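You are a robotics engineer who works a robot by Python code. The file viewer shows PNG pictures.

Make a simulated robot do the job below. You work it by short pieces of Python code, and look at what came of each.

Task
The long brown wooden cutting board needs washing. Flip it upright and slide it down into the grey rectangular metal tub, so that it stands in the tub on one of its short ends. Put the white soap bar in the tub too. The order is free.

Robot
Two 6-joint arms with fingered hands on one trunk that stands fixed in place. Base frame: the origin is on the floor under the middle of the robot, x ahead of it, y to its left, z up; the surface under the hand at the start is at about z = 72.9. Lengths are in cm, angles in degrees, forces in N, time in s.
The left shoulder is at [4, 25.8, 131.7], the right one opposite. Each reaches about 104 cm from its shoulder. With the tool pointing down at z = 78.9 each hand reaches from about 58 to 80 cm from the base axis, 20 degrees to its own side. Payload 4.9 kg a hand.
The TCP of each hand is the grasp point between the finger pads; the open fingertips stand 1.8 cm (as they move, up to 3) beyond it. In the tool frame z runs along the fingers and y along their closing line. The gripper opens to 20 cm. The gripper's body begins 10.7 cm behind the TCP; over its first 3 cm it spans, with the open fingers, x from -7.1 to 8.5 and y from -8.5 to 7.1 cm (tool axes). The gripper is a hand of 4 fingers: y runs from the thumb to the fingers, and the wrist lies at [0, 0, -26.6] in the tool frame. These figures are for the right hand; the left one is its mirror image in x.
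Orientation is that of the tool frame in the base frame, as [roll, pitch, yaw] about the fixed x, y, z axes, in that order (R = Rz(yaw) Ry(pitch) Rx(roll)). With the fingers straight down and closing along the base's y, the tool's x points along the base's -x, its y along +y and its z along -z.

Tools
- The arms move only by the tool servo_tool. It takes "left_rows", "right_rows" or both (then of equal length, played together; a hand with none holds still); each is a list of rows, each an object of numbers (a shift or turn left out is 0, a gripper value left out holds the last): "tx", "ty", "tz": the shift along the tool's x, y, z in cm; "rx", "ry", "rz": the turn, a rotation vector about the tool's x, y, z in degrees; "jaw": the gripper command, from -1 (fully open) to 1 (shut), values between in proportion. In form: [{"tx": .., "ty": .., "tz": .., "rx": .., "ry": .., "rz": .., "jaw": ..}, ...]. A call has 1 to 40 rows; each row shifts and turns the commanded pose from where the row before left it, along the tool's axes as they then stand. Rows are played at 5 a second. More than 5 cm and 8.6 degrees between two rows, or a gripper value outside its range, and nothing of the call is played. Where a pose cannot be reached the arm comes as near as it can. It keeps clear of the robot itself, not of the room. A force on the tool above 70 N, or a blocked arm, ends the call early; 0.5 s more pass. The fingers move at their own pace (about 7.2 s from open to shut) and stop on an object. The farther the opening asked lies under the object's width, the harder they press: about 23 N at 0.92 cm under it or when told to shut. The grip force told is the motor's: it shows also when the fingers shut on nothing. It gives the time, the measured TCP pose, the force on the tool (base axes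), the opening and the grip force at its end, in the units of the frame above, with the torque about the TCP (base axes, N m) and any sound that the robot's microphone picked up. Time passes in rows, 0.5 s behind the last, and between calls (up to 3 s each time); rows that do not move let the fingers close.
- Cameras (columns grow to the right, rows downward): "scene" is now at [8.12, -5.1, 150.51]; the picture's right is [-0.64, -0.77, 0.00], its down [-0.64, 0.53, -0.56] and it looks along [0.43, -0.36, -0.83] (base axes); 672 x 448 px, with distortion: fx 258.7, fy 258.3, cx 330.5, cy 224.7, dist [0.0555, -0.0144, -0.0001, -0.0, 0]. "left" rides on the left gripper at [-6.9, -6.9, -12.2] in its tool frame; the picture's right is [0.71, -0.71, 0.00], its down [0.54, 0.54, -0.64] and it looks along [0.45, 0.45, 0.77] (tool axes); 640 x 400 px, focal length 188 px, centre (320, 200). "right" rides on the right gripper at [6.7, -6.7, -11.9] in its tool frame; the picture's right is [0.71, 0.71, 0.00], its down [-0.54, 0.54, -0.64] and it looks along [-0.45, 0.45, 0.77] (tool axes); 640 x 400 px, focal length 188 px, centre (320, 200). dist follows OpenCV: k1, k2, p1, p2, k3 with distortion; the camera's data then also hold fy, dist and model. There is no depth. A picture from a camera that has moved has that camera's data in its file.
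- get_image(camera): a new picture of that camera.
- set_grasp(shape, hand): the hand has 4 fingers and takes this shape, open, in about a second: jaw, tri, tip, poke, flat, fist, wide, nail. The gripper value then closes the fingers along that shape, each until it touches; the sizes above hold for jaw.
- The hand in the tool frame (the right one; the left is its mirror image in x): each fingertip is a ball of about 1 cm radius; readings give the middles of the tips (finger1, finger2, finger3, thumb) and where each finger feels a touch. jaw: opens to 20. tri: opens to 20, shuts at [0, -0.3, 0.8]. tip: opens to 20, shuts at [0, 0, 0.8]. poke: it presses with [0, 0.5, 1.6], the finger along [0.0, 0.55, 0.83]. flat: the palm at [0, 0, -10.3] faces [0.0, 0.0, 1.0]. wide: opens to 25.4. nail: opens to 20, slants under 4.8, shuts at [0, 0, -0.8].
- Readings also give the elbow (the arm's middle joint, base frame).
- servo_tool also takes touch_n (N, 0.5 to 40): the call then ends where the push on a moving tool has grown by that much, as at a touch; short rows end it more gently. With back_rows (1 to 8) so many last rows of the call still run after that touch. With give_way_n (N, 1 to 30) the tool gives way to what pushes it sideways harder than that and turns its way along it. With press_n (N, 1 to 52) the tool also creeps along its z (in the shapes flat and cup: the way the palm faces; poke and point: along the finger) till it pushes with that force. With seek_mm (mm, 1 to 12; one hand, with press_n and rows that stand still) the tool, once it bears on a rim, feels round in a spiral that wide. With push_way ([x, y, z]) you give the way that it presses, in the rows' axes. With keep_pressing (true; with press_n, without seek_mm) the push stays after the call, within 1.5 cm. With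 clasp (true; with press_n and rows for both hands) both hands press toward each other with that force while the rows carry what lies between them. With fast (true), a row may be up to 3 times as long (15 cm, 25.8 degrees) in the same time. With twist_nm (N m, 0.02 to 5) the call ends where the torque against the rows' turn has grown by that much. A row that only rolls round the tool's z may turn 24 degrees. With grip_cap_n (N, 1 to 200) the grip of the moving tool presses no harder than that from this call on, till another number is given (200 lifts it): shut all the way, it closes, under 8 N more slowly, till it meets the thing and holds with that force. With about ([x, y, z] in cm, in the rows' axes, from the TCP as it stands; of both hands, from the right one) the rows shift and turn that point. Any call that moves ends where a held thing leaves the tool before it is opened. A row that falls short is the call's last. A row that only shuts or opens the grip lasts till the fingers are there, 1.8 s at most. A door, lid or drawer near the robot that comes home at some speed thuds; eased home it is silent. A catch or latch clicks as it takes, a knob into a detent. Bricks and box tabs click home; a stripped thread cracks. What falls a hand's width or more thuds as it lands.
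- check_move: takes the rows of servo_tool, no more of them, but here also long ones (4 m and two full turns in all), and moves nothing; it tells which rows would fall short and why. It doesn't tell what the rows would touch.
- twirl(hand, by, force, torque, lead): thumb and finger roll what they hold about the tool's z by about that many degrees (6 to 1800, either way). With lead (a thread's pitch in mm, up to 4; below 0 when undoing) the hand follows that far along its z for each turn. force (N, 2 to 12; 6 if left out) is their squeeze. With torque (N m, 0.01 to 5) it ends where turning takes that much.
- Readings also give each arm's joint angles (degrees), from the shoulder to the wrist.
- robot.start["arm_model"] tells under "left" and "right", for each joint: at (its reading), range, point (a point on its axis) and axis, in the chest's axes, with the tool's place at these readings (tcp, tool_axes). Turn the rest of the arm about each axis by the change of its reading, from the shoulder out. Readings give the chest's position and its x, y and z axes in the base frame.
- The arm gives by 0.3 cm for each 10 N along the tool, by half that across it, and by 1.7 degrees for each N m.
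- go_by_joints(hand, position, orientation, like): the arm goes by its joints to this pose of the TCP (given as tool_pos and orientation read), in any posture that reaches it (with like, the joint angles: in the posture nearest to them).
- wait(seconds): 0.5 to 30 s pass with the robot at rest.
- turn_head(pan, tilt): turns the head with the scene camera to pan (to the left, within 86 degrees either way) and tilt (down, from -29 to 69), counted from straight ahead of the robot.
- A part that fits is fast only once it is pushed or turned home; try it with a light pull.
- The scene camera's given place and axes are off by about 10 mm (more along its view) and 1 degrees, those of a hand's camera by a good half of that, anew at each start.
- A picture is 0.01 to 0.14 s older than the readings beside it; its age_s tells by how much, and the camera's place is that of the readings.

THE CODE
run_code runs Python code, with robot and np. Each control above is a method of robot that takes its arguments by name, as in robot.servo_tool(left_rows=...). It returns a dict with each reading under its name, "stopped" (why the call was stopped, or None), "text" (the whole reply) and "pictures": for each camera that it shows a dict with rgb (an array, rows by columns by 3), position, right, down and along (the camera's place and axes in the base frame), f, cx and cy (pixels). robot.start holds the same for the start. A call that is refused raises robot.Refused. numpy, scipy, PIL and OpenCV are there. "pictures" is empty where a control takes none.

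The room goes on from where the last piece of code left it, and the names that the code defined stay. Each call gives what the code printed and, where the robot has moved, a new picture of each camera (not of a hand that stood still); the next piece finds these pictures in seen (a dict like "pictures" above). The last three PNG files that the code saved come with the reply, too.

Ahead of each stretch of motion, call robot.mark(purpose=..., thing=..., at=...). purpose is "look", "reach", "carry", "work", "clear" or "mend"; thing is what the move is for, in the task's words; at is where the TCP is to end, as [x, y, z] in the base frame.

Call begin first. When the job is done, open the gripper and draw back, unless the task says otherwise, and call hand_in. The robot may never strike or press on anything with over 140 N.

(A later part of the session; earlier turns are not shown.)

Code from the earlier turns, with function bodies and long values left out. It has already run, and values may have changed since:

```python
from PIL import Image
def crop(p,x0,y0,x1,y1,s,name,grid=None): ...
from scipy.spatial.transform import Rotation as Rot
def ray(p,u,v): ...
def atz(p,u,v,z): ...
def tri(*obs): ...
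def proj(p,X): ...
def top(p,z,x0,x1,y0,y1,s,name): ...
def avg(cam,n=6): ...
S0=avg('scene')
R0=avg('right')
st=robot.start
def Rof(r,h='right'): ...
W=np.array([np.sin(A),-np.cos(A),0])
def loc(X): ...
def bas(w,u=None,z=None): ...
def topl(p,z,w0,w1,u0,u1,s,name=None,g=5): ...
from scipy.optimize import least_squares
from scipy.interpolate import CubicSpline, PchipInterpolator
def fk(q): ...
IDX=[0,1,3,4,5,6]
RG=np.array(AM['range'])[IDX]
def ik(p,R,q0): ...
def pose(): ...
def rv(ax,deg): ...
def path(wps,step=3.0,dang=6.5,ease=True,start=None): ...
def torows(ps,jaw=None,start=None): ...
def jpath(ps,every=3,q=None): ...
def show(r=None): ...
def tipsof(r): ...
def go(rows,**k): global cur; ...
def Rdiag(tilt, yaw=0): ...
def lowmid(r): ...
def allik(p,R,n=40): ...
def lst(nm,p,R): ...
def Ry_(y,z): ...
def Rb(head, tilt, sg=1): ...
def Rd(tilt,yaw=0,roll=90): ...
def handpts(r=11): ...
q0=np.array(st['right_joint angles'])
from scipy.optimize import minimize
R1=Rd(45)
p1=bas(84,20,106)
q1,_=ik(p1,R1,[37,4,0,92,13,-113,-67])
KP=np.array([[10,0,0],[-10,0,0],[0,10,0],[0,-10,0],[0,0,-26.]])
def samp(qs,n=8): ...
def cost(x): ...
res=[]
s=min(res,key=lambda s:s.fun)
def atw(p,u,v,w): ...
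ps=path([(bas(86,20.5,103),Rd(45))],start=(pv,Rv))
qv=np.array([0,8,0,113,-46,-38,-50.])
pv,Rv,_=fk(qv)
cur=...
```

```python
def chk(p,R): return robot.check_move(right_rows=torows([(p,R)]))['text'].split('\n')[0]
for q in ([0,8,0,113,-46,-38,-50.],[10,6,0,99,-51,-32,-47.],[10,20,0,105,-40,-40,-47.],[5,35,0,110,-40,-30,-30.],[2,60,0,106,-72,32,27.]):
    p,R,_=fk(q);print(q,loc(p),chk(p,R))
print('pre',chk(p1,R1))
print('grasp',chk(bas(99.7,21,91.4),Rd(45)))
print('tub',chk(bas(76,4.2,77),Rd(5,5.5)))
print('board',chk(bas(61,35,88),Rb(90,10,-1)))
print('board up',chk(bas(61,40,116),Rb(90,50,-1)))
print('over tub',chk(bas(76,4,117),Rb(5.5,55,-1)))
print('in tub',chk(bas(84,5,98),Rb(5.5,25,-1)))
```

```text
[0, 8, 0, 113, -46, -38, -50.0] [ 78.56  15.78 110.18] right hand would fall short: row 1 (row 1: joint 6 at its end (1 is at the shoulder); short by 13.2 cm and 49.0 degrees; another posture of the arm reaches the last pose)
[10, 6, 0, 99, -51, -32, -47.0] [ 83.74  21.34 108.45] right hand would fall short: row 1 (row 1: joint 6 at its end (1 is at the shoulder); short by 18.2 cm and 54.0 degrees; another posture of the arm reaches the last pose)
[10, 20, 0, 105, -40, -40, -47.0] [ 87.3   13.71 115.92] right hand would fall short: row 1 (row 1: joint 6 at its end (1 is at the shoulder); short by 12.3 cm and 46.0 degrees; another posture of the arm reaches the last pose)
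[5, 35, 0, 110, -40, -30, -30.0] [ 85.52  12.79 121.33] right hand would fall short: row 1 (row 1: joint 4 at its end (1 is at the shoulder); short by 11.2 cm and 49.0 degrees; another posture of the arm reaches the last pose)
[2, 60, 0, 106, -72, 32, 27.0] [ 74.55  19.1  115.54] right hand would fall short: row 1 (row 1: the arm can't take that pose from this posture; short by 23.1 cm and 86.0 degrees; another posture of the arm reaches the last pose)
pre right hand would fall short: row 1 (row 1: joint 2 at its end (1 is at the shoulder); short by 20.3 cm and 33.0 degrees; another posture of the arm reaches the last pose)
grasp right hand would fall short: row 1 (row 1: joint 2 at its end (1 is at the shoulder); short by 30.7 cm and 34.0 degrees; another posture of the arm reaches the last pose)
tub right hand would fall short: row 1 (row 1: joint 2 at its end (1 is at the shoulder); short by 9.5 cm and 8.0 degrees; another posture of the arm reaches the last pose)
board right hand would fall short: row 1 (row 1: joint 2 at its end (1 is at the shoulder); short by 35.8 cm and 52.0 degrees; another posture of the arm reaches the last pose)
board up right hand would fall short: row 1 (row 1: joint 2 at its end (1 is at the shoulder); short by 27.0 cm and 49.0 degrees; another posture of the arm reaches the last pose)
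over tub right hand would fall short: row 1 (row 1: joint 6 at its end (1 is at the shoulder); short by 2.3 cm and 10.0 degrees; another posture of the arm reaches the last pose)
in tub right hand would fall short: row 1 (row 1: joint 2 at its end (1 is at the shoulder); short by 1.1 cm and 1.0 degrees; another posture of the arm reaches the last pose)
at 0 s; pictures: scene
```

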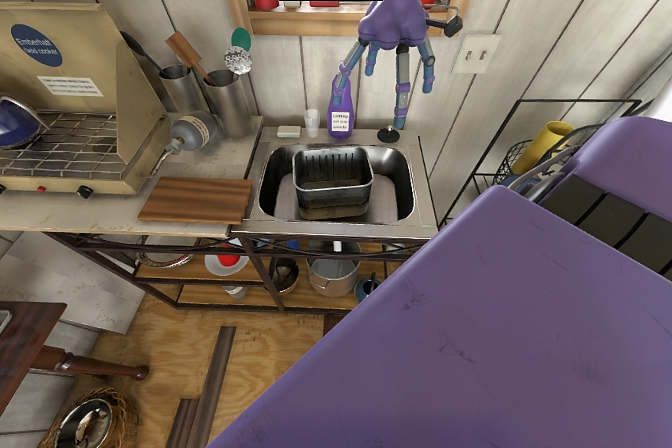

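```python
for qv in ([3,20,0,113,-42,-36,-45.],[0,35,0,112,-50,-22,-25.],[1,65,0,108,-74,36,30.]):
    qv=np.array(qv);pv,Rv,_=fk(qv)
    H=np.concatenate([loc(handpts()@fk(q)[1].T+fk(q)[0]) for q in samp([q0,qv],16)])
    print(qv,loc(pv),H.min(0),H.max(0))
    if H[:,0].max()>90: continue
    try:
        cur=robot.go_by_joints(hand='right',position=pv.tolist(),orientation=Rot.from_matrix(Rv).as_euler('xyz',degrees=True).tolist(),like=qv.tolist())
        print(cur['text']);show();break
    except robot.Refused as e: print(e)
```

```text
[  3.  20.   0. 113. -42. -36. -45.] [ 81.74  14.43 116.54] [ 58.7  -19.95 103.03] [ 88.24  28.1  133.58]
it found no way there; nothing moved
[  0.  35.   0. 112. -50. -22. -25.] [ 81.5   14.9  119.02] [ 58.7  -19.95 102.45] [ 88.7   26.82 132.05]
it found no way there; nothing moved
[  1.  65.   0. 108. -74.  36.  30.] [ 72.46  18.6  115.06] [ 58.7  -19.95 101.42] [ 84.6   22.86 132.05]
time: 3.4
left_tool_pos: [44.34, 40.54, 117.25]
left_orientation: [-180.0, 0.0, -179.9]
left_wrist_force: [-0.2, 0.1, 0.1]
left_torque: [0.0, 0.0, -0.01]
left_finger_gap: 19.95
left_grasp_force: 0.1
left_shape: jaw
left_fingertips: [[-11.04, -0.02, 0.86], [-0.02, 10.97, 0.81], [11.07, -0.01, 0.82], [0.0, -10.99, 0.81]]
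left_joint angles: [-3.4, 134.7, 0.0, 119.2, -72.9, 78.9, -90.1]
left_elbow: [8.87, 52.26, 157.65]
right_tool_pos: [66.37, -34.74, 114.99]
right_orientation: [-174.3, 77.7, -134.4]
right_wrist_force: [-0.3, -0.3, -0.2]
right_torque: [-0.02, -0.03, 0.02]
right_finger_gap: 20.01
right_grasp_force: 0.0
right_shape: jaw
right_fingertips: [[10.89, 0.05, 0.75], [-0.03, 10.86, 0.78], [-10.86, -0.03, 0.87], [-0.04, -11.0, 0.74]]
right_joint angles: [1.1, 65.0, 0.0, 108.0, -74.5, 36.1, 30.5]
right_elbow: [7.5, -59.92, 115.83]
chest position: [0.02, 0.0, 131.78]
chest axes: [[1.0, 0.0, 0.0], [0.0, 1.0, 0.0], [0.0, 0.0, 1.0]]
head pan, tilt: [-39.8, 55.8]
t 3.4 stopped None loc [ 72.57  18.59 114.99] ori [-174.3, 77.7, -134.4] F [-0.02 -0.42 -0.2 ] T [ 0.01 -0.04  0.02] gap 20.01 grip 0.0
 tips [[72.53, 17.01, 104.19], [61.92, 20.86, 114.62], [72.82, 21.74, 125.42], [83.56, 17.79, 115.1]]
at 3 s; pictures: scene, right
```

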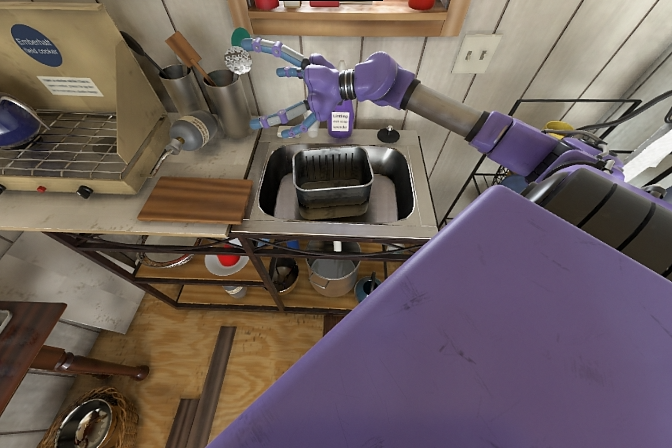

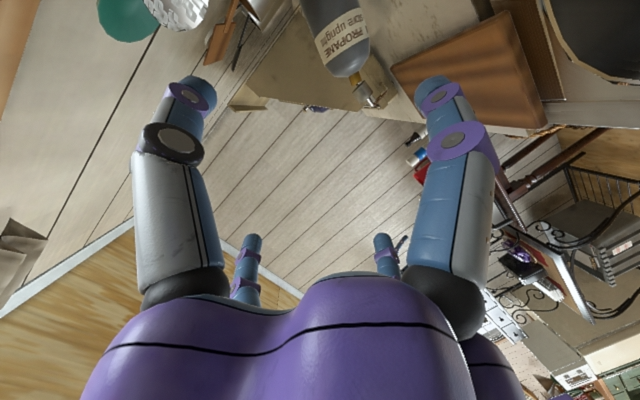

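```python
V=[dict(S=S0,R=R0,r=st)]
def snap(n=4):
    V.append(dict(S=avg('scene',n),R=avg('right',n),r=cur));return V[-1]
snap()
qa=np.array(cur['right_joint angles'])
p1=bas(85,20.5,104);R1=Rd(45);q1,_=ik(p1,R1,q1);print(q1)
def cost2(x,qa,qb):
    qs=[qa]
    for y in x.reshape(-1,6):
        q=np.zeros(7);q[IDX]=y;qs.append(q)
    K=[];pen=0;Q=samp(qs+[qb],3)
    for q in Q:
        p,R,_=fk(q);K.append(KP@R.T+p);pen+=max(0,8-q[1])**2*0.02*(q[0]<15)
    K=np.array(K);return (np.linalg.norm(np.diff(K,axis=0),axis=2).mean(1)**2).sum()+0.01*(np.diff(Q,axis=0)**2).sum()+pen
x0=np.concatenate([(qa+(q1-qa)*t)[IDX] for t in (.25,.5,.75)])
s=minimize(cost2,x0,args=(qa,q1),method='L-BFGS-B',options=dict(maxiter=60,eps=1e-2))
qs=[qa]+[np.insert(y,2,0) for y in s.x.reshape(-1,6)]+[q1]
cs=CubicSpline(np.linspace(0,1,5),np.array(qs))
w=np.r_[.35,.7,np.ones(14),.7,.35];Q=cs(np.cumsum(w)/w.sum())
ps=[fk(q)[:2] for q in Q]
for q,(p,R) in zip(Q,ps):
    H=loc(handpts()@R.T+p);print(q.round(0),loc(p).round(0),loc(R[:,2]).round(1),H.min(0).round(0),H.max(0).round(0))
rows=torows(ps,start=fk(qa)[:2])
print(max(np.linalg.norm([r['rx'],r['ry'],r['rz']]) for r in rows))
print(robot.check_move(right_rows=rows)['text'])
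more=[(bas(99.7,21,91.4),Rd(45)),(bas(90,21,101),Rd(45)),(bas(76,4,97),Rd(35,5)),(bas(76,4,87),Rd(15,5)),(bas(76,4,77),Rd(0,5))]
print(robot.check_move(right_rows=torows(ps+more,start=fk(qa)[:2]))['text'])
```

```text
[  35.12    4.52    0.     88.89    9.94 -106.21  -67.69]
[  0.  64.   0. 108. -73.  33.  28.] [ 73.  19. 115.] [ 0.2  1.  -0.2] [ 62.   2. 103.] [ 85.  23. 126.]
[ -1.  60.   0. 107. -70.  28.  23.] [ 74.  19. 114.] [ 0.2  1.  -0.1] [ 63.   2. 102.] [ 86.  23. 126.]
[ -2.  55.   0. 107. -64.  22.  15.] [ 75.  19. 114.] [ 0.3  1.  -0. ] [ 64.   2. 102.] [ 87.  24. 126.]
[ -3.  50.   0. 107. -57.  15.   5.] [ 75.  19. 113.] [0.4 0.9 0.1] [ 65.   3. 101.] [ 87.  26. 125.]
[ -3.  44.   0. 107. -50.   9.  -5.] [ 76.  19. 113.] [0.5 0.9 0.2] [ 65.   3. 101.] [ 88.  27. 125.]
[ -3.  38.   0. 108. -43.   3. -16.] [ 77.  19. 112.] [0.6 0.8 0.2] [ 65.   3. 101.] [ 88.  28. 124.]
[ -2.  32.   0. 108. -36.  -4. -26.] [ 78.  19. 112.] [0.7 0.7 0.2] [ 66.   3. 100.] [ 88.  29. 124.]
[ -1.  27.   0. 109. -29. -12. -36.] [ 79.  19. 111.] [0.7 0.7 0.2] [ 66.   4. 100.] [ 88.  30. 123.]
[  1.  22.   0. 109. -23. -20. -44.] [ 80.  20. 110.] [0.8 0.6 0.1] [67.  4. 99.] [ 88.  30. 122.]
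[  3.  17.   0. 109. -18. -30. -51.] [ 81.  20. 109.] [0.9 0.5 0. ] [68.  4. 98.] [ 88.  31. 121.]
[  6.  14.   0. 109. -14. -40. -57.] [ 82.  20. 109.] [ 0.9  0.4 -0.1] [69.  4. 97.] [ 89.  31. 120.]
[ 10.  11.   0. 108. -10. -51. -62.] [ 82.  20. 108.] [ 0.9  0.4 -0.2] [70.  4. 96.] [ 89.  31. 119.]
[ 14.   8.   0. 107.  -7. -63. -65.] [ 83.  20. 107.] [ 0.9  0.3 -0.3] [70.  5. 96.] [ 89.  31. 117.]
[ 19.   7.   0. 105.  -4. -74. -67.] [ 84.  20. 106.] [ 0.9  0.2 -0.4] [71.  5. 96.] [ 90.  30. 116.]
[ 24.   5.   0. 101.   0. -86. -68.] [ 84.  20. 105.] [ 0.9  0.1 -0.5] [72.  6. 96.] [ 90.  30. 116.]
[ 29.   5.   0.  96.   5. -96. -68.] [ 85.  20. 105.] [ 0.8  0.1 -0.6] [73.  7. 96.] [ 91.  29. 116.]
[  33.    5.    0.   91.    8. -103.  -68.] [ 85.  20. 104.] [ 0.7  0.  -0.7] [73.  8. 97.] [ 92.  29. 115.]
[  35.    5.    0.   89.   10. -106.  -68.] [ 85.  20. 104.] [ 0.7 -0.  -0.7] [74.  8. 97.] [ 92.  29. 115.]
8.819135065084721
every row is in reach
right fingertips at the last pose, as now bent (base frame): [[68.1, -44.0, 98.0], [78.4, -32.6, 98.0], [86.5, -39.8, 108.9], [76.2, -51.4, 108.9]]
every row is in reach
right fingertips at the last pose, as now bent (base frame): [[48.4, -49.3, 76.1], [57.7, -37.0, 76.2], [70.0, -46.3, 76.2], [60.8, -58.7, 76.2]]
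at 3 s; pictures: scene
```

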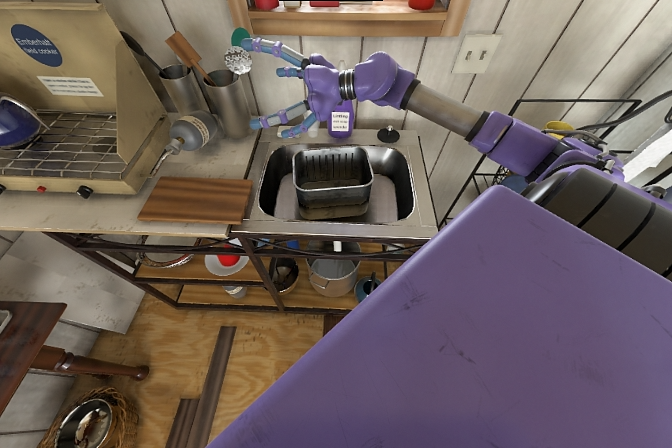

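```python
def J(op): return 1-op/10.
w=np.r_[.35,.7,np.ones(16),.7,.35];Q=cs(np.cumsum(w)/w.sum())
ps=[fk(q)[:2] for q in Q]
rows=torows(ps,jaw=J(15.5),start=fk(qa)[:2])
t=robot.check_move(right_rows=rows)['text'];print(t)
if t.startswith('every'):
    go(rows);print(cur['right_joint angles']);v=snap()
    crop(v['R'],0,0,640,400,2,'a.png',50);crop(v['S'],120,0,480,250,4,'b.png',20)
```

```text
every row is in reach
right fingertips at the last pose, as now bent (base frame): [[68.1, -44.0, 98.0], [78.4, -32.5, 98.0], [86.5, -39.8, 108.9], [76.2, -51.4, 108.9]]
t 7.9 stopped None loc [ 84.99  20.56 104.14] ori [-144.8, 30.0, -167.0] F [-0.04 -0.85 -0.2 ] T [ 0.01 -0.03  0.03] gap 15.24 grip 0.1
 tips [[81.19, 14.33, 99.24], [81.18, 26.65, 99.17], [89.76, 26.75, 107.9], [89.99, 14.46, 107.83]]
[35.1, 4.6, 0.0, 89.1, 10.3, -106.2, -67.9]
at 8 s; pictures: scene, right, a.png, b.png
```

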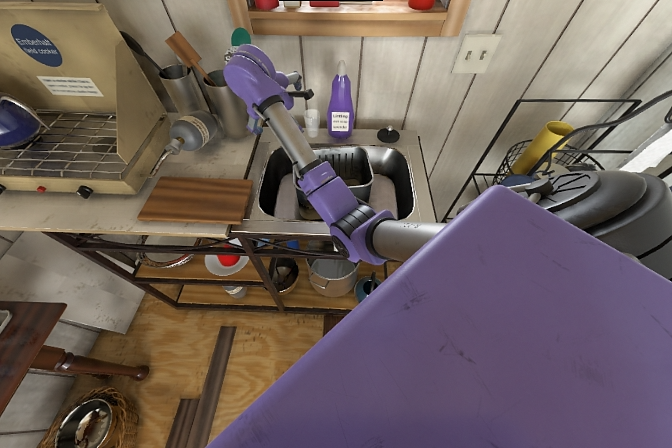

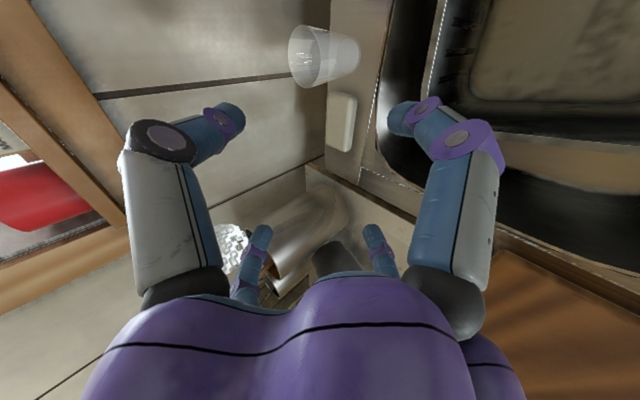

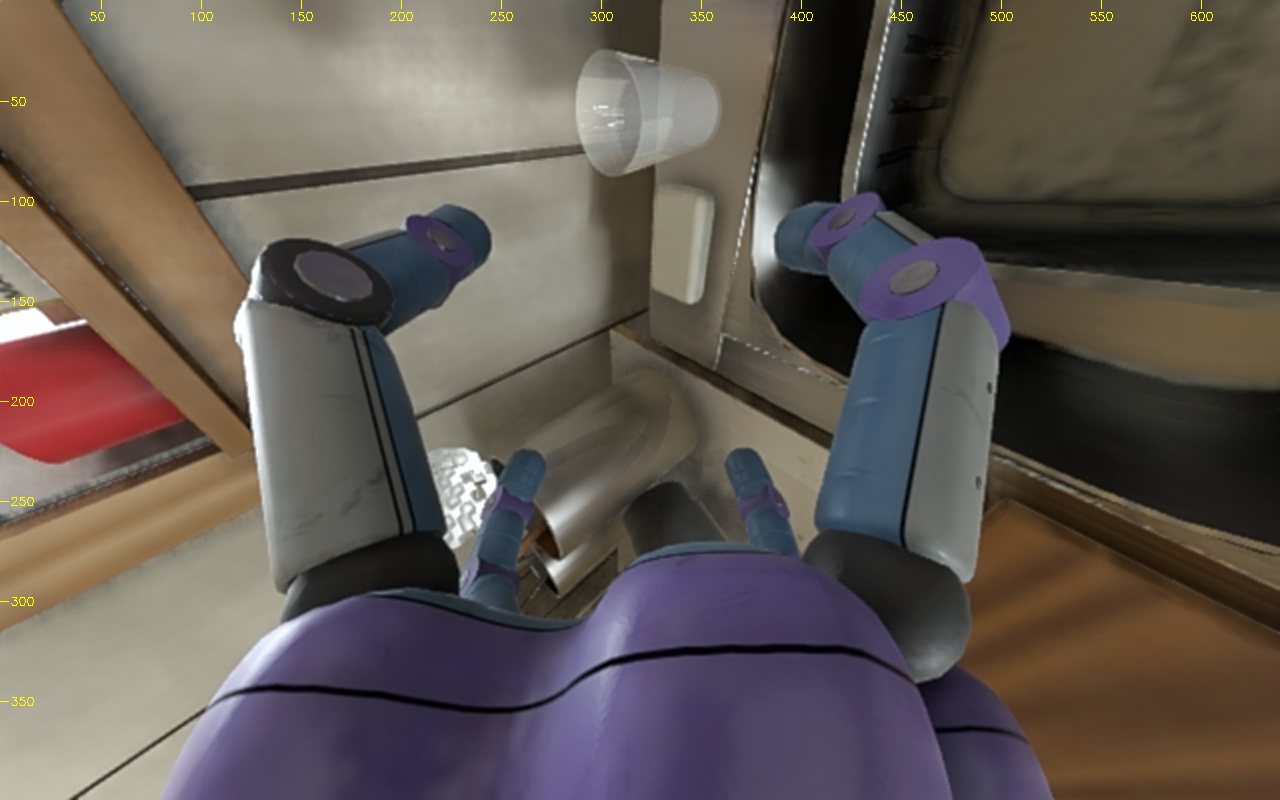

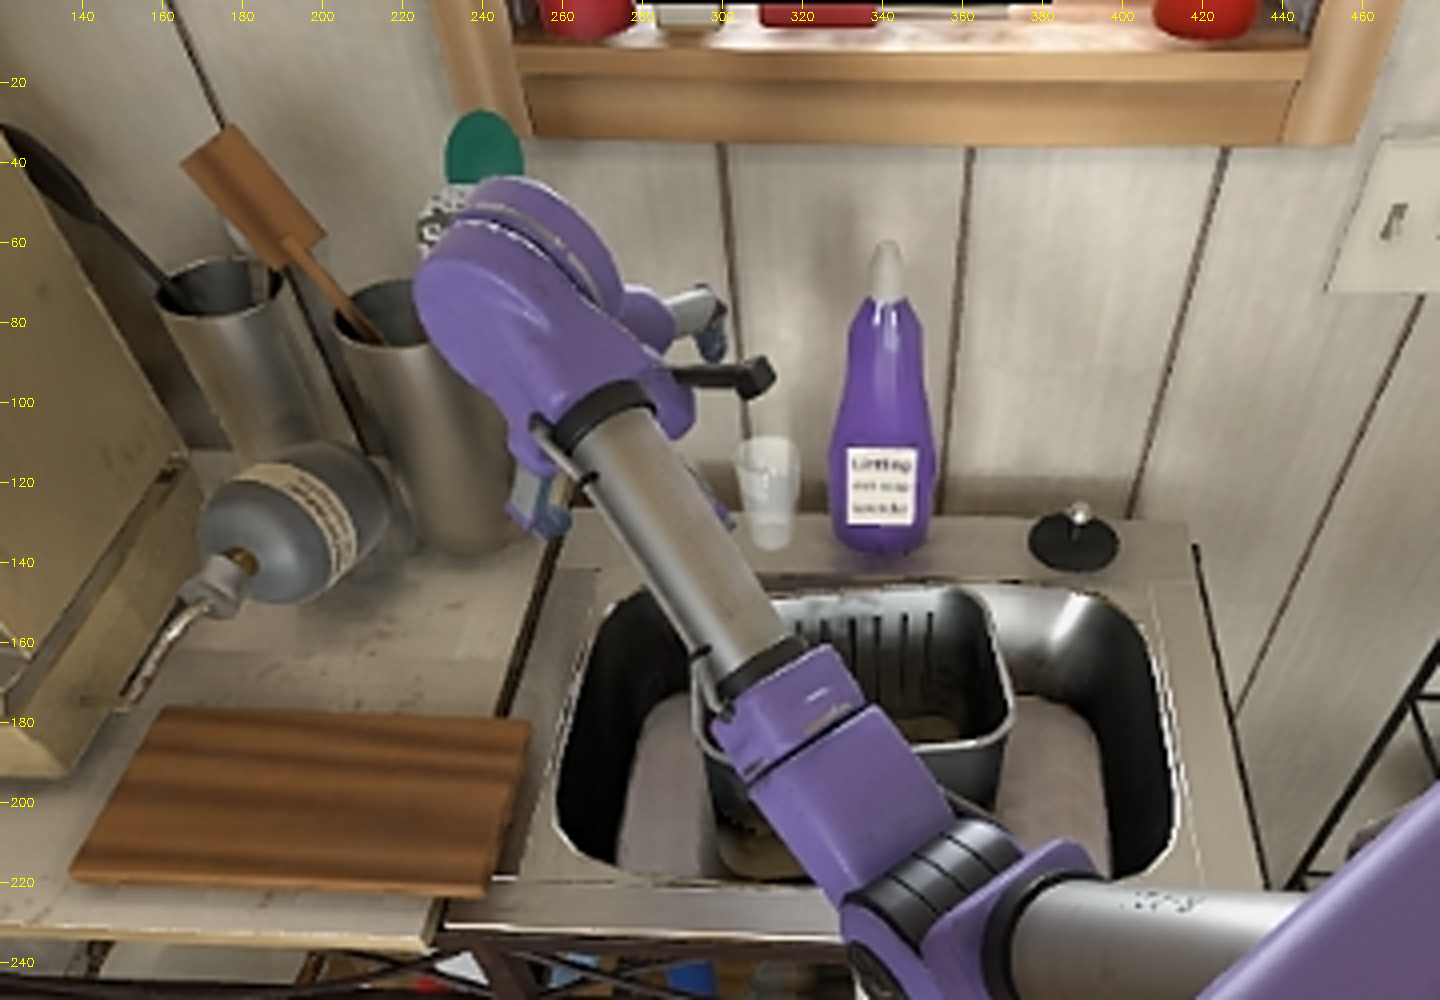

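```python
def gam(p,g=0.7): return (255*(p['rgb']/255.)**g).astype(np.uint8)
crop(gam(V[2]['R']),280,10,420,200,7,'a.png',10)
crop(gam(V[1]['R']),370,0,600,150,6,'b.png',10)
crop(gam(V[0]['R']),235,185,405,275,8,'c.png',10)
```

```text
at 8 s; pictures: a.png, b.png, c.png
```

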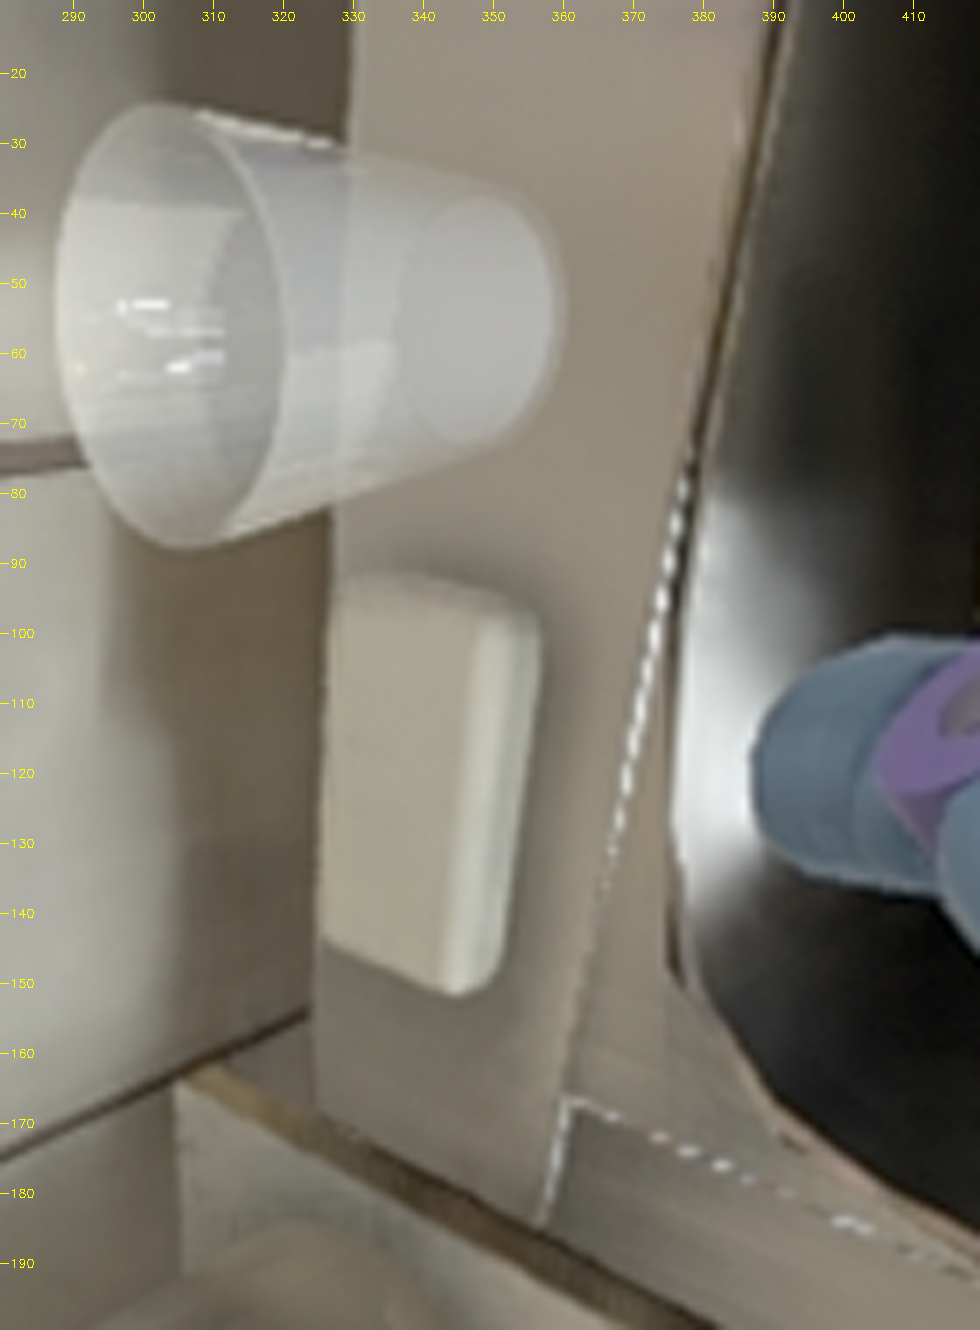

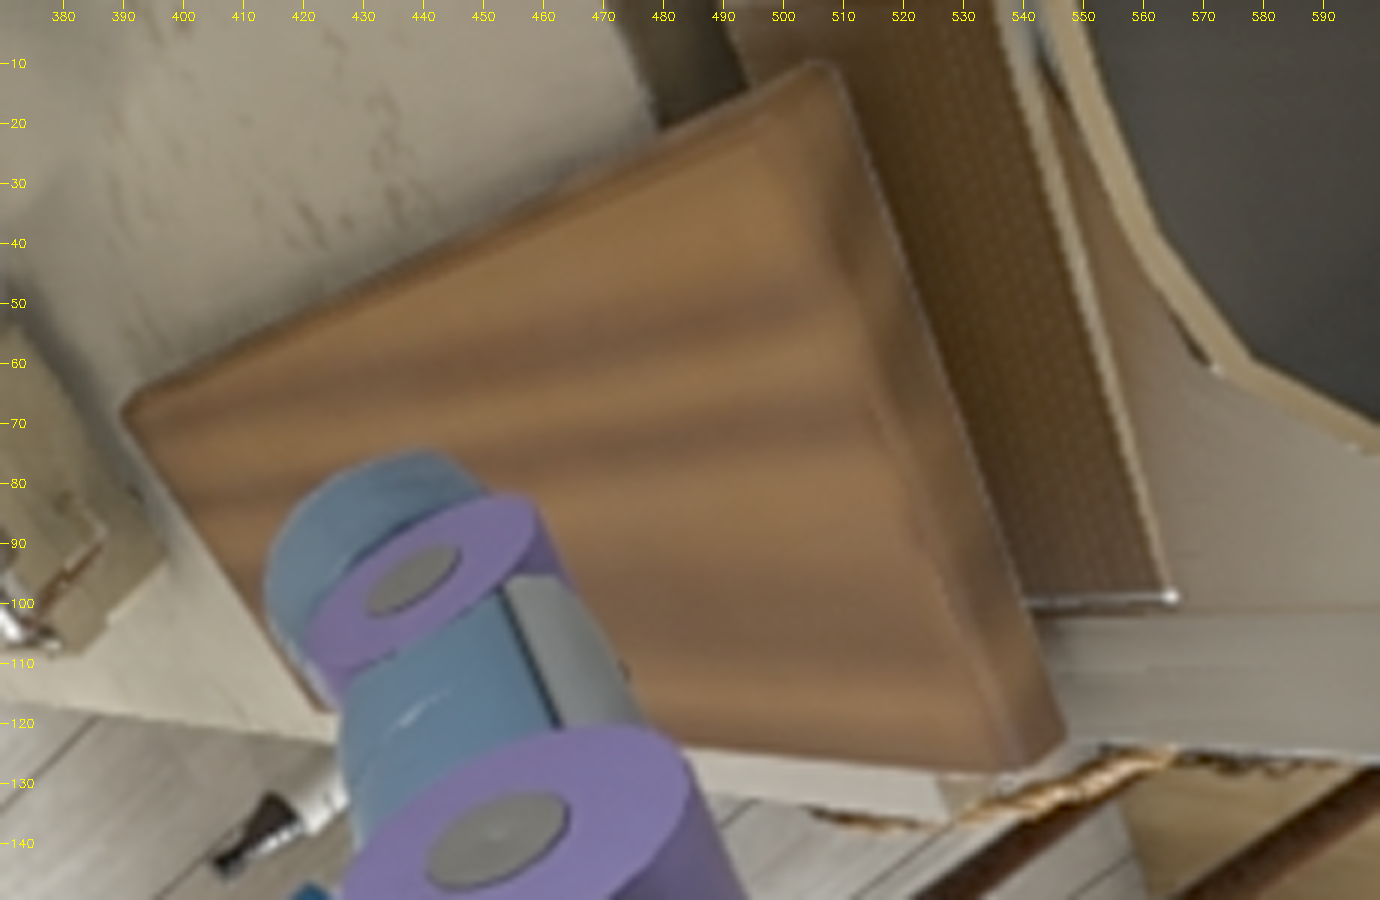

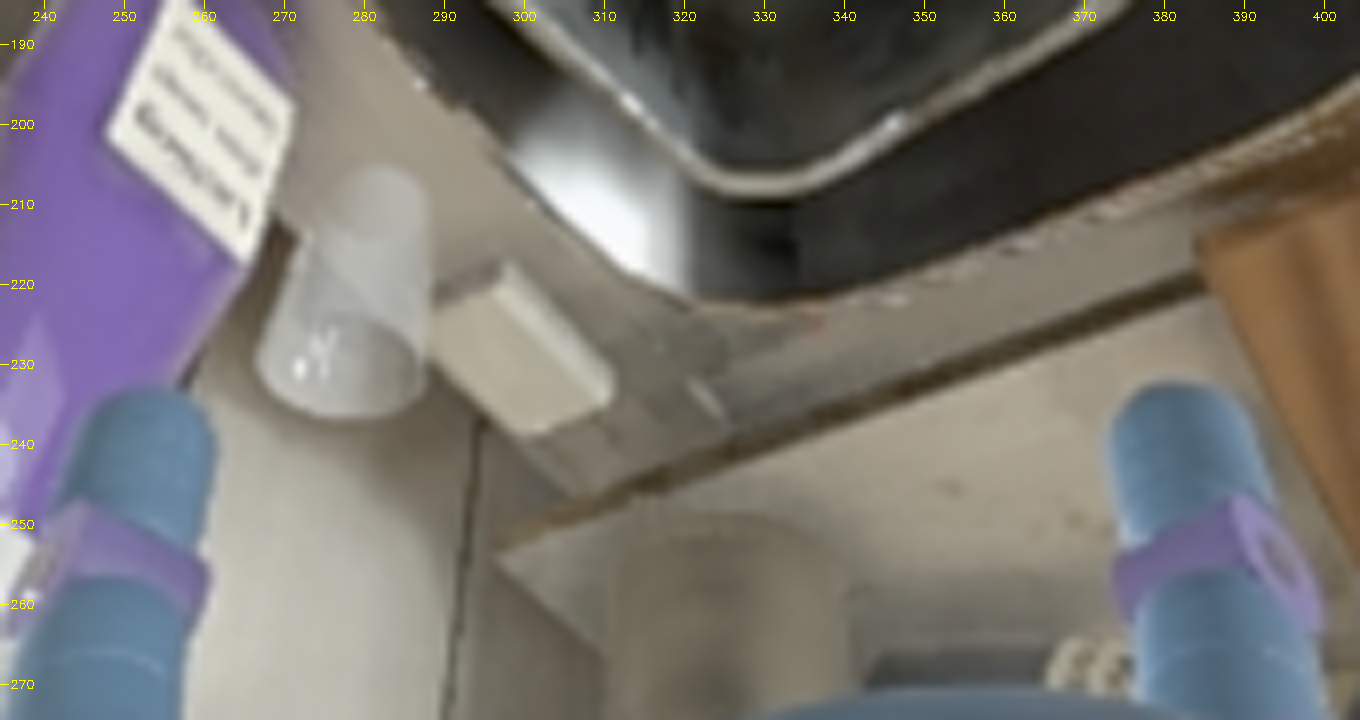

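```python
crop(gam(V[2]['R']),195,90,425,260,6,'a.png',10)
crop(gam(V[1]['S']),230,25,330,150,9,'b.png',10)
crop(gam(V[2]['R']),420,0,640,330,4,'c.png',20)
for v in V: print(proj(v['S'],tipsof(v['r'])),proj(v['R'],tipsof(v['r'])))
```

```text
[[397.16 121.22]
 [337.18  98.61]
 [370.03  70.75]
 [426.82  87.82]] [[457.54  83.21]
 [390.73 246.09]
 [251.17 244.97]
 [185.61  80.81]]
[[284.93 131.07]
 [254.88 120.01]
 [247.87  42.74]
 [281.29  69.86]] [[458.91  79.96]
 [391.26 244.81]
 [251.41 243.73]
 [184.74  78.18]]
[[299.24 127.67]
 [260.58 126.71]
 [258.75  84.02]
 [298.84  85.07]] [[419.63 110.2 ]
 [379.3  235.9 ]
 [262.51 237.03]
 [223.35 111.19]]
at 8 s; pictures: a.png, b.png, c.png
```

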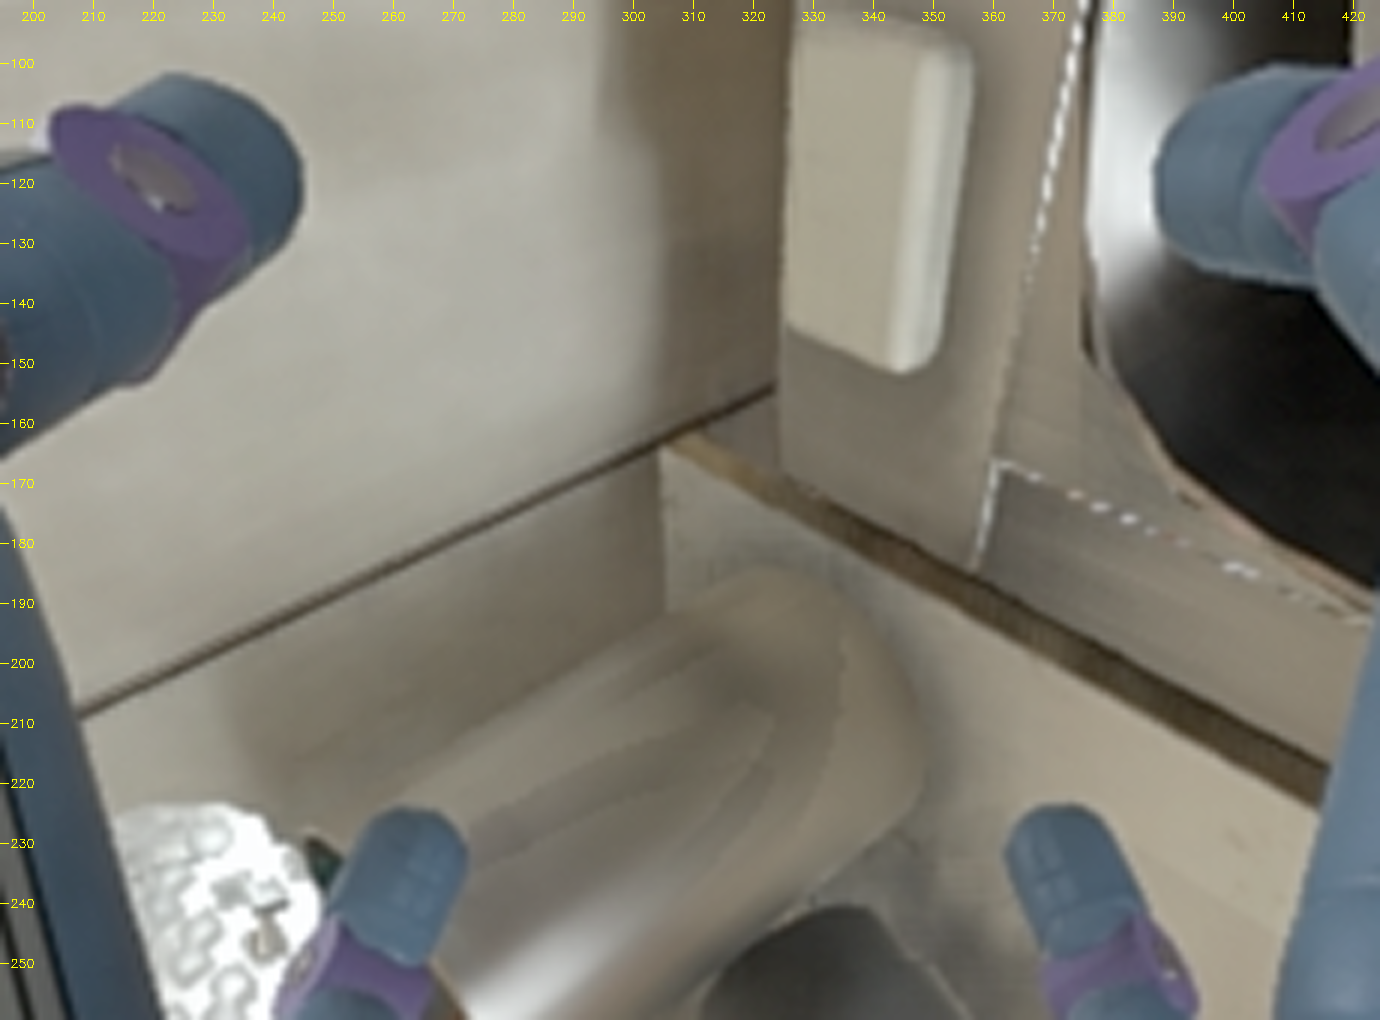

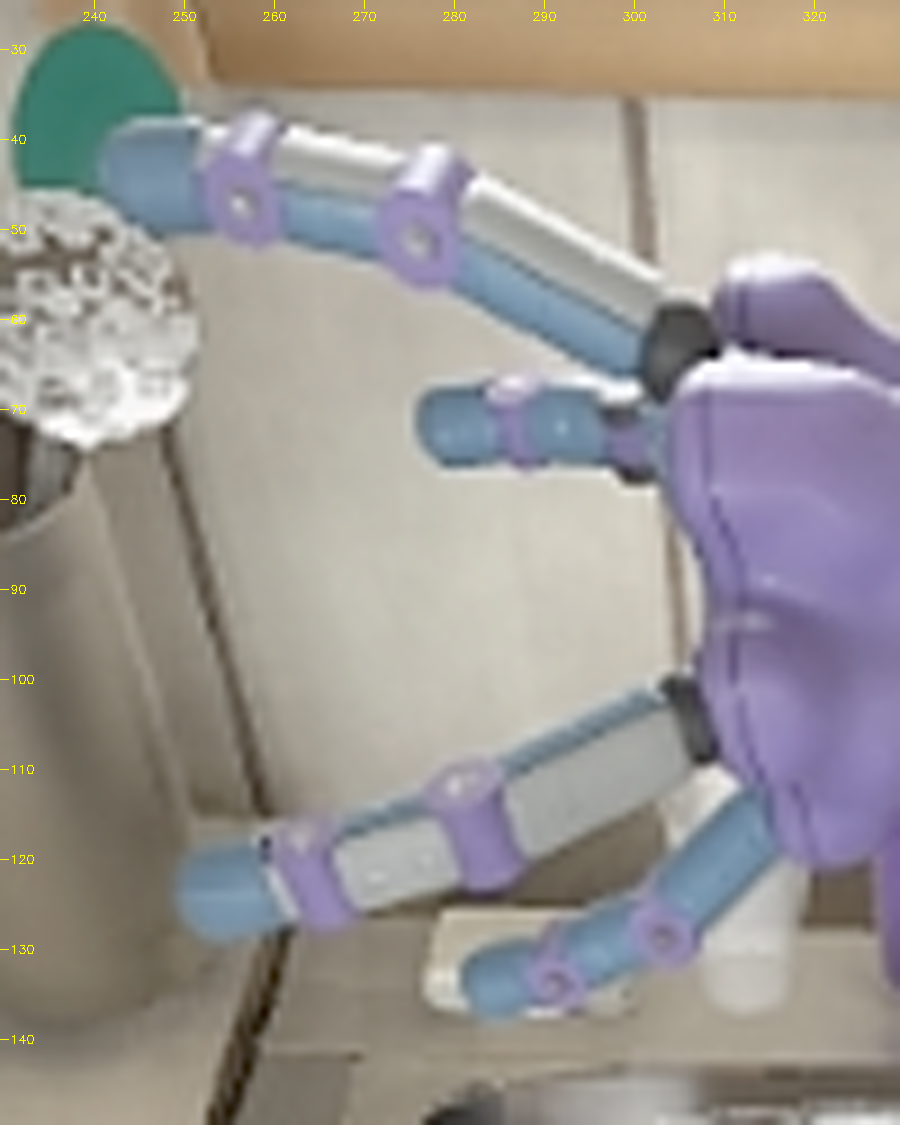

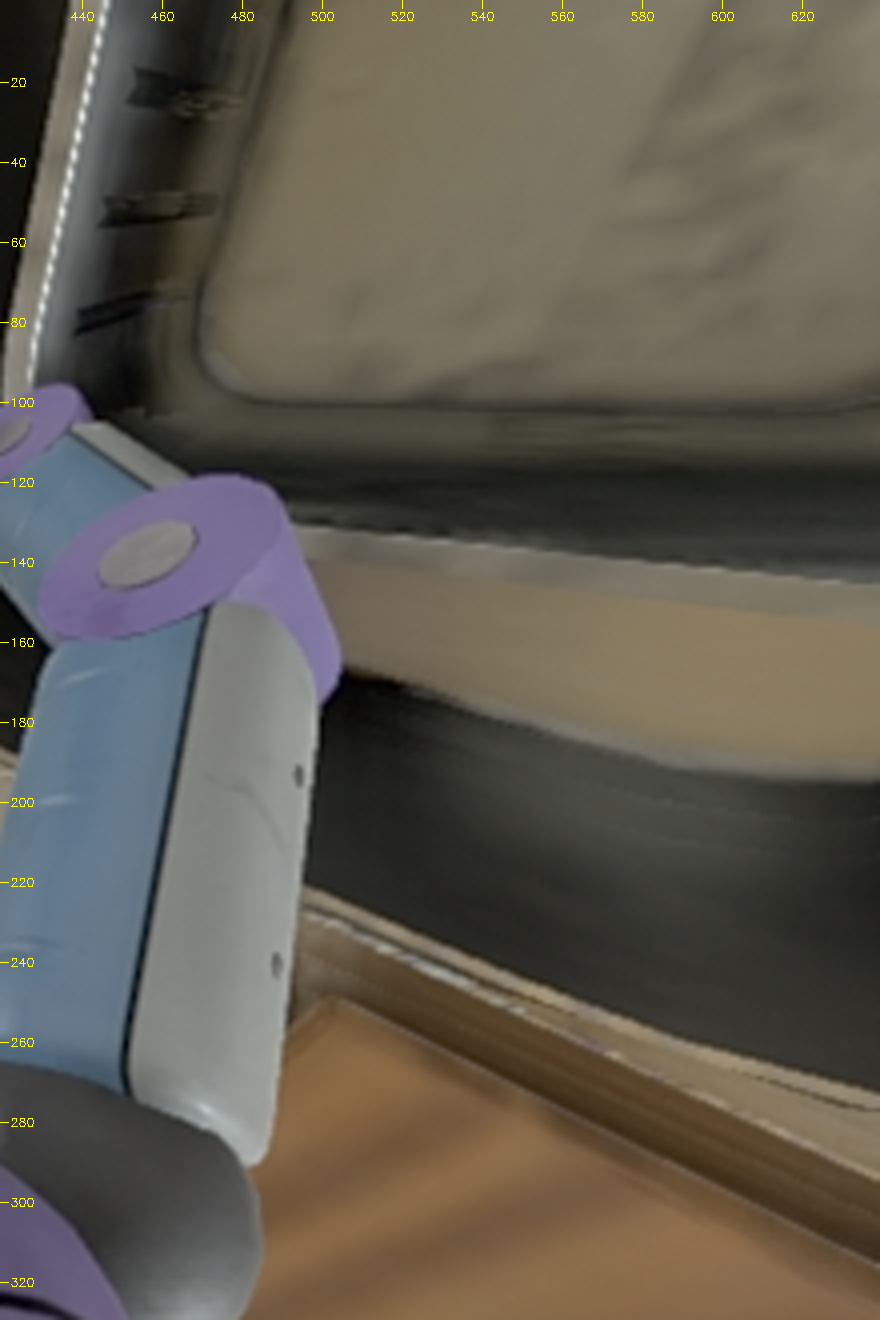

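```python
def adj(p,x):
    M=np.stack([p['right'],p['down'],p['along']],1).astype(float)
    M2=M@Rot.from_rotvec(np.radians(x[3:6])).as_matrix()
    q=dict(p);q['position']=np.array(p['position'])+M@x[:3];q['right'],q['down'],q['along']=M2.T
    return q
OBS={
'cfar':{'S':(262,115.3),0:(296.5,254),2:(304.3,163.5)},
'ledge':{'S':(269.3,142),0:(320.5,232),2:(360.5,166.5)},
'fstrip':{'S':(248.5,219),1:(565,99)},
'cuptop':{'S':(311.7,112.8),0:(277.2,230),2:(304,56.5)},
'cupbot':{'S':(312.3,133.5),0:(282,210),2:(347.5,55.3)},
'l1':{'S':(331.2,111.5),0:(265.3,218)},'l2':{'S':(348.8,111.8),0:(247.5,201)},'l3':{'S':(331.3,130.6),0:(271.3,198)},
'b_fr_bot':{'S':(252.7,182.5),0:(383.5,214),1:(508,8.5),2:(502,248.3)},
'b_nr_bot':{'S':(241.5,224),1:(547.5,122)},
'b_fl_top':{'S':(160,176),1:(389,68)},
'cnear':{'S':(224.5,233.5),1:(528,136)},
'groove':{'S':(299.7,35.5),2:(93,96)},
'soap_fl':{'S':(278.5,125.5),0:(300,239),2:(325.3,144)},
}
TIP=[('R',0,1,381.5,240.3,1),('R',0,2,253.5,241,1),('R',0,0,433,94,3),('R',0,3,197,95,3),('R',2,1,371,232,1),('R',2,2,263.5,233,1),('R',2,0,402,119.5,2),('R',2,3,230,120,2),
('S',0,0,398.5,123.5,1),('S',0,1,336.5,101.5,1),('S',0,2,368.5,71.8,1),('S',0,3,426.3,88.5,1),('S',1,0,285,133.5,1),('S',1,1,254.5,123.5,1),('S',1,2,246,43.5,1),('S',1,3,280,72,1)]
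XC=np.zeros(12)
def cam(k,x=None):
    x=XC if x is None else x
    return adj(S0,x[:6]) if k=='S' else adj(V[k]['R'],x[6:12])
def BA():
    global XC
    names=list(OBS)
    X0=np.concatenate([tri(*[(cam(k),*uv) for k,uv in OBS[n].items()])[0] for n in names])
    def f(x):
        r=[x[:12]/np.array([.7,.7,1,.7,.7,.7,.4,.4,.7,.4,.4,.4])]
        cs={k:cam(k,x) for k in ['S']+list(range(len(V)))}
        for i,n in enumerate(names):
            for k,uv in OBS[n].items(): r.append((proj(cs[k],x[12+3*i:15+3*i])[0]-uv)/.6)
        for c,k,i,u,v,s in TIP: r.append((proj(cs['S' if c=='S' else k],tipsof(V[k]['r'])[i])[0]-[u,v])/s)
        return np.concatenate(r)
    s=least_squares(f,np.r_[XC,X0],loss='soft_l1',f_scale=2);XC=s.x[:12];print(XC,np.sqrt(np.mean(s.fun**2)))
    sd=np.sqrt(np.diag(np.linalg.inv(s.jac.T@s.jac)))
    for i,n in enumerate(names):
        X=s.x[12+3*i:15+3*i];print(n,loc(X),sd[12+3*i:15+3*i],[(proj(cam(k),X)[0]-uv).round(1).tolist() for k,uv in OBS[n].items()])
    print(s.fun[-2*len(TIP):].round(1))
BA()
Image.fromarray(np.hstack([topl(cam(k),87.3,84,110,6,32,20,g=2) for k in ('S',0,2)])).save('a.png')
```

```text
[-0.59 -0.93  0.37 -0.21  0.23  0.86  0.15  0.21 -1.76  0.1   0.69  0.45] 0.5519257638395836
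cfar [105.74  32.41  87.61] [0.74 0.17 0.51] [[0.4, 0.2], [-0.5, 0.0], [0.1, 0.5]]
ledge [91.57 27.91 86.05] [0.41 0.11 0.44] [[-0.2, -0.1], [0.2, -0.1], [-0.0, -0.1]]
fstrip [55.2  28.46 86.48] [0.1  0.21 0.17] [[0.1, 0.1], [-0.0, -0.0]]
cuptop [96.05 11.46 95.09] [0.25 0.19 0.27] [[-0.3, 0.7], [0.3, -0.2], [-0.4, -0.1]]
cupbot [96.12 11.62 86.7 ] [0.25 0.19 0.36] [[0.2, -0.1], [-0.1, 0.1], [0.1, 0.1]]
l1 [93.38  4.29 97.72] [0.41 0.19 0.37] [[-0.1, -0.2], [0.0, -0.1]]
l2 [93.23 -1.89 97.61] [0.41 0.22 0.41] [[0.2, 0.2], [-0.0, 0.2]]
l3 [93.22  4.22 90.16] [0.43 0.22 0.46] [[0.1, 0.1], [-0.0, 0.1]]
b_fr_bot [69.04 29.5  87.84] [0.09 0.17 0.19] [[-0.0, -0.3], [-0.1, -0.0], [0.2, -0.1], [-0.0, 0.4]]
b_nr_bot [52.59 29.8  87.86] [0.11 0.23 0.17] [[-0.6, -0.4], [0.2, 0.1]]
b_fl_top [69.66 58.87 89.22] [0.27 0.27 0.22] [[-0.0, -0.1], [0.1, -0.0]]
cnear [49.1  33.66 87.71] [0.12 0.23 0.17] [[0.3, 0.2], [-0.2, -0.0]]
groove [107.98  14.58 114.2 ] [0.49 0.33 0.11] [[0.1, -0.0], [0.0, 0.0]]
soap_fl [98.38 24.88 88.43] [0.52 0.14 0.46] [[-0.2, -0.2], [-0.0, 0.1], [0.1, -0.1]]
[ 0.3  0.1 -0.4 -0.3 -0.3  0.9  0.5 -0.  -0.  -1.1  0.2 -0.  -0.4 -0.2  0.3  0.2 -0.7 -0.6  0.4 -0.9  0.7 -0.1  0.5 -0.1 -0.7 -0.1 -0.2 -0.1  0.   2.1 -0.3
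 -0.1]
at 8 s; pictures: a.png
```

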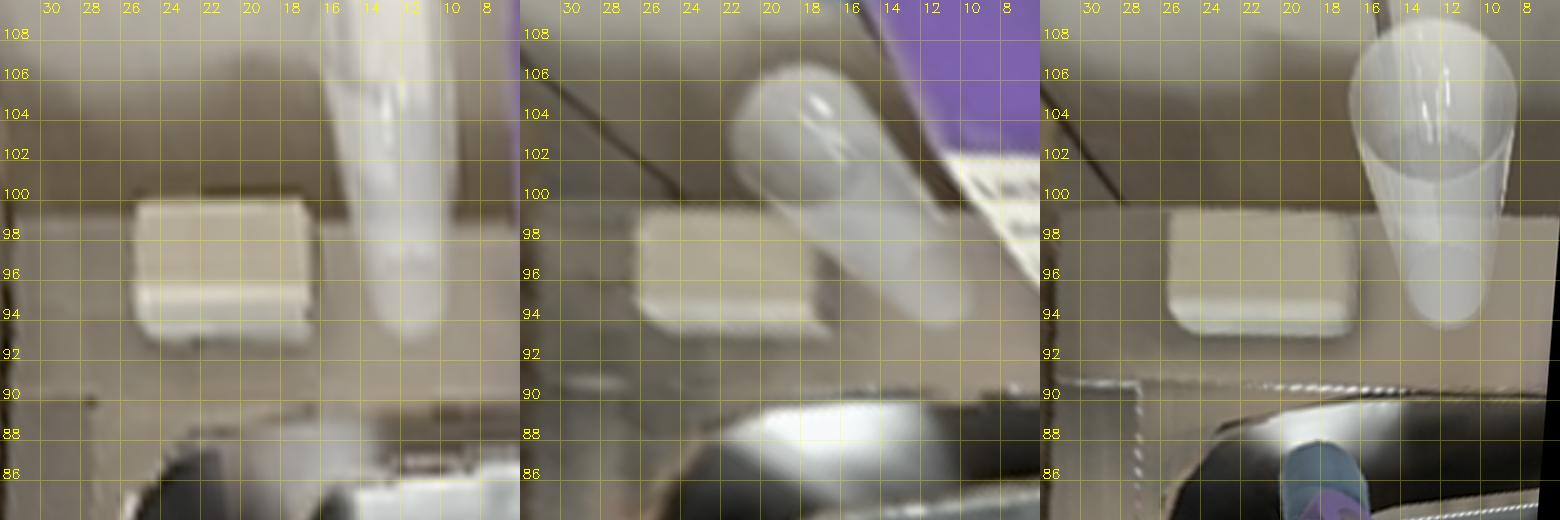

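```python
X,e=tri((cam('S'),237.5,60),(cam(2),228,248));print('skimmer',loc(X),e)
def lowmid(r): return np.array([r/2,r/2,0.78])
Rs=Rd(45)
def soap_pose(w,u,z,r,R=None):
    R=Rs if R is None else R
    return bas(w,u,z)-R@lowmid(r),R
ps=path([soap_pose(87,20.7,93.5,8.2),soap_pose(93.0,20.8,90.3,8.2)],step=2.5)
rows=torows(ps,jaw=J(14.5))
t=robot.check_move(right_rows=rows)['text'];print(t)
if t.startswith('every') and loc(X)[0]>91:
    go(rows);v=snap();crop(gam(v['R']),250,0,470,260,5,'a.png',10)
```

```text
skimmer [ 96.91  33.21 111.32] [0.44, 0.44]
every row is in reach
right fingertips at the last pose, as now bent (base frame): [[78.7, -51.1, 89.9], [86.9, -42.0, 90.0], [93.4, -47.9, 98.7], [85.1, -57.0, 98.6]]
t 10.0 stopped None loc [96.6  20.73 94.84] ori [-144.8, 30.2, -167.4] F [ 0.03 -0.78  0.4 ] T [-0.06  0.03  0.03] gap 14.27 grip 0.1
 tips [[93.18, 14.97, 90.13], [93.09, 26.55, 90.08], [101.31, 26.44, 98.4], [101.31, 14.85, 98.43]]
at 10 s; pictures: scene, right, a.png
```

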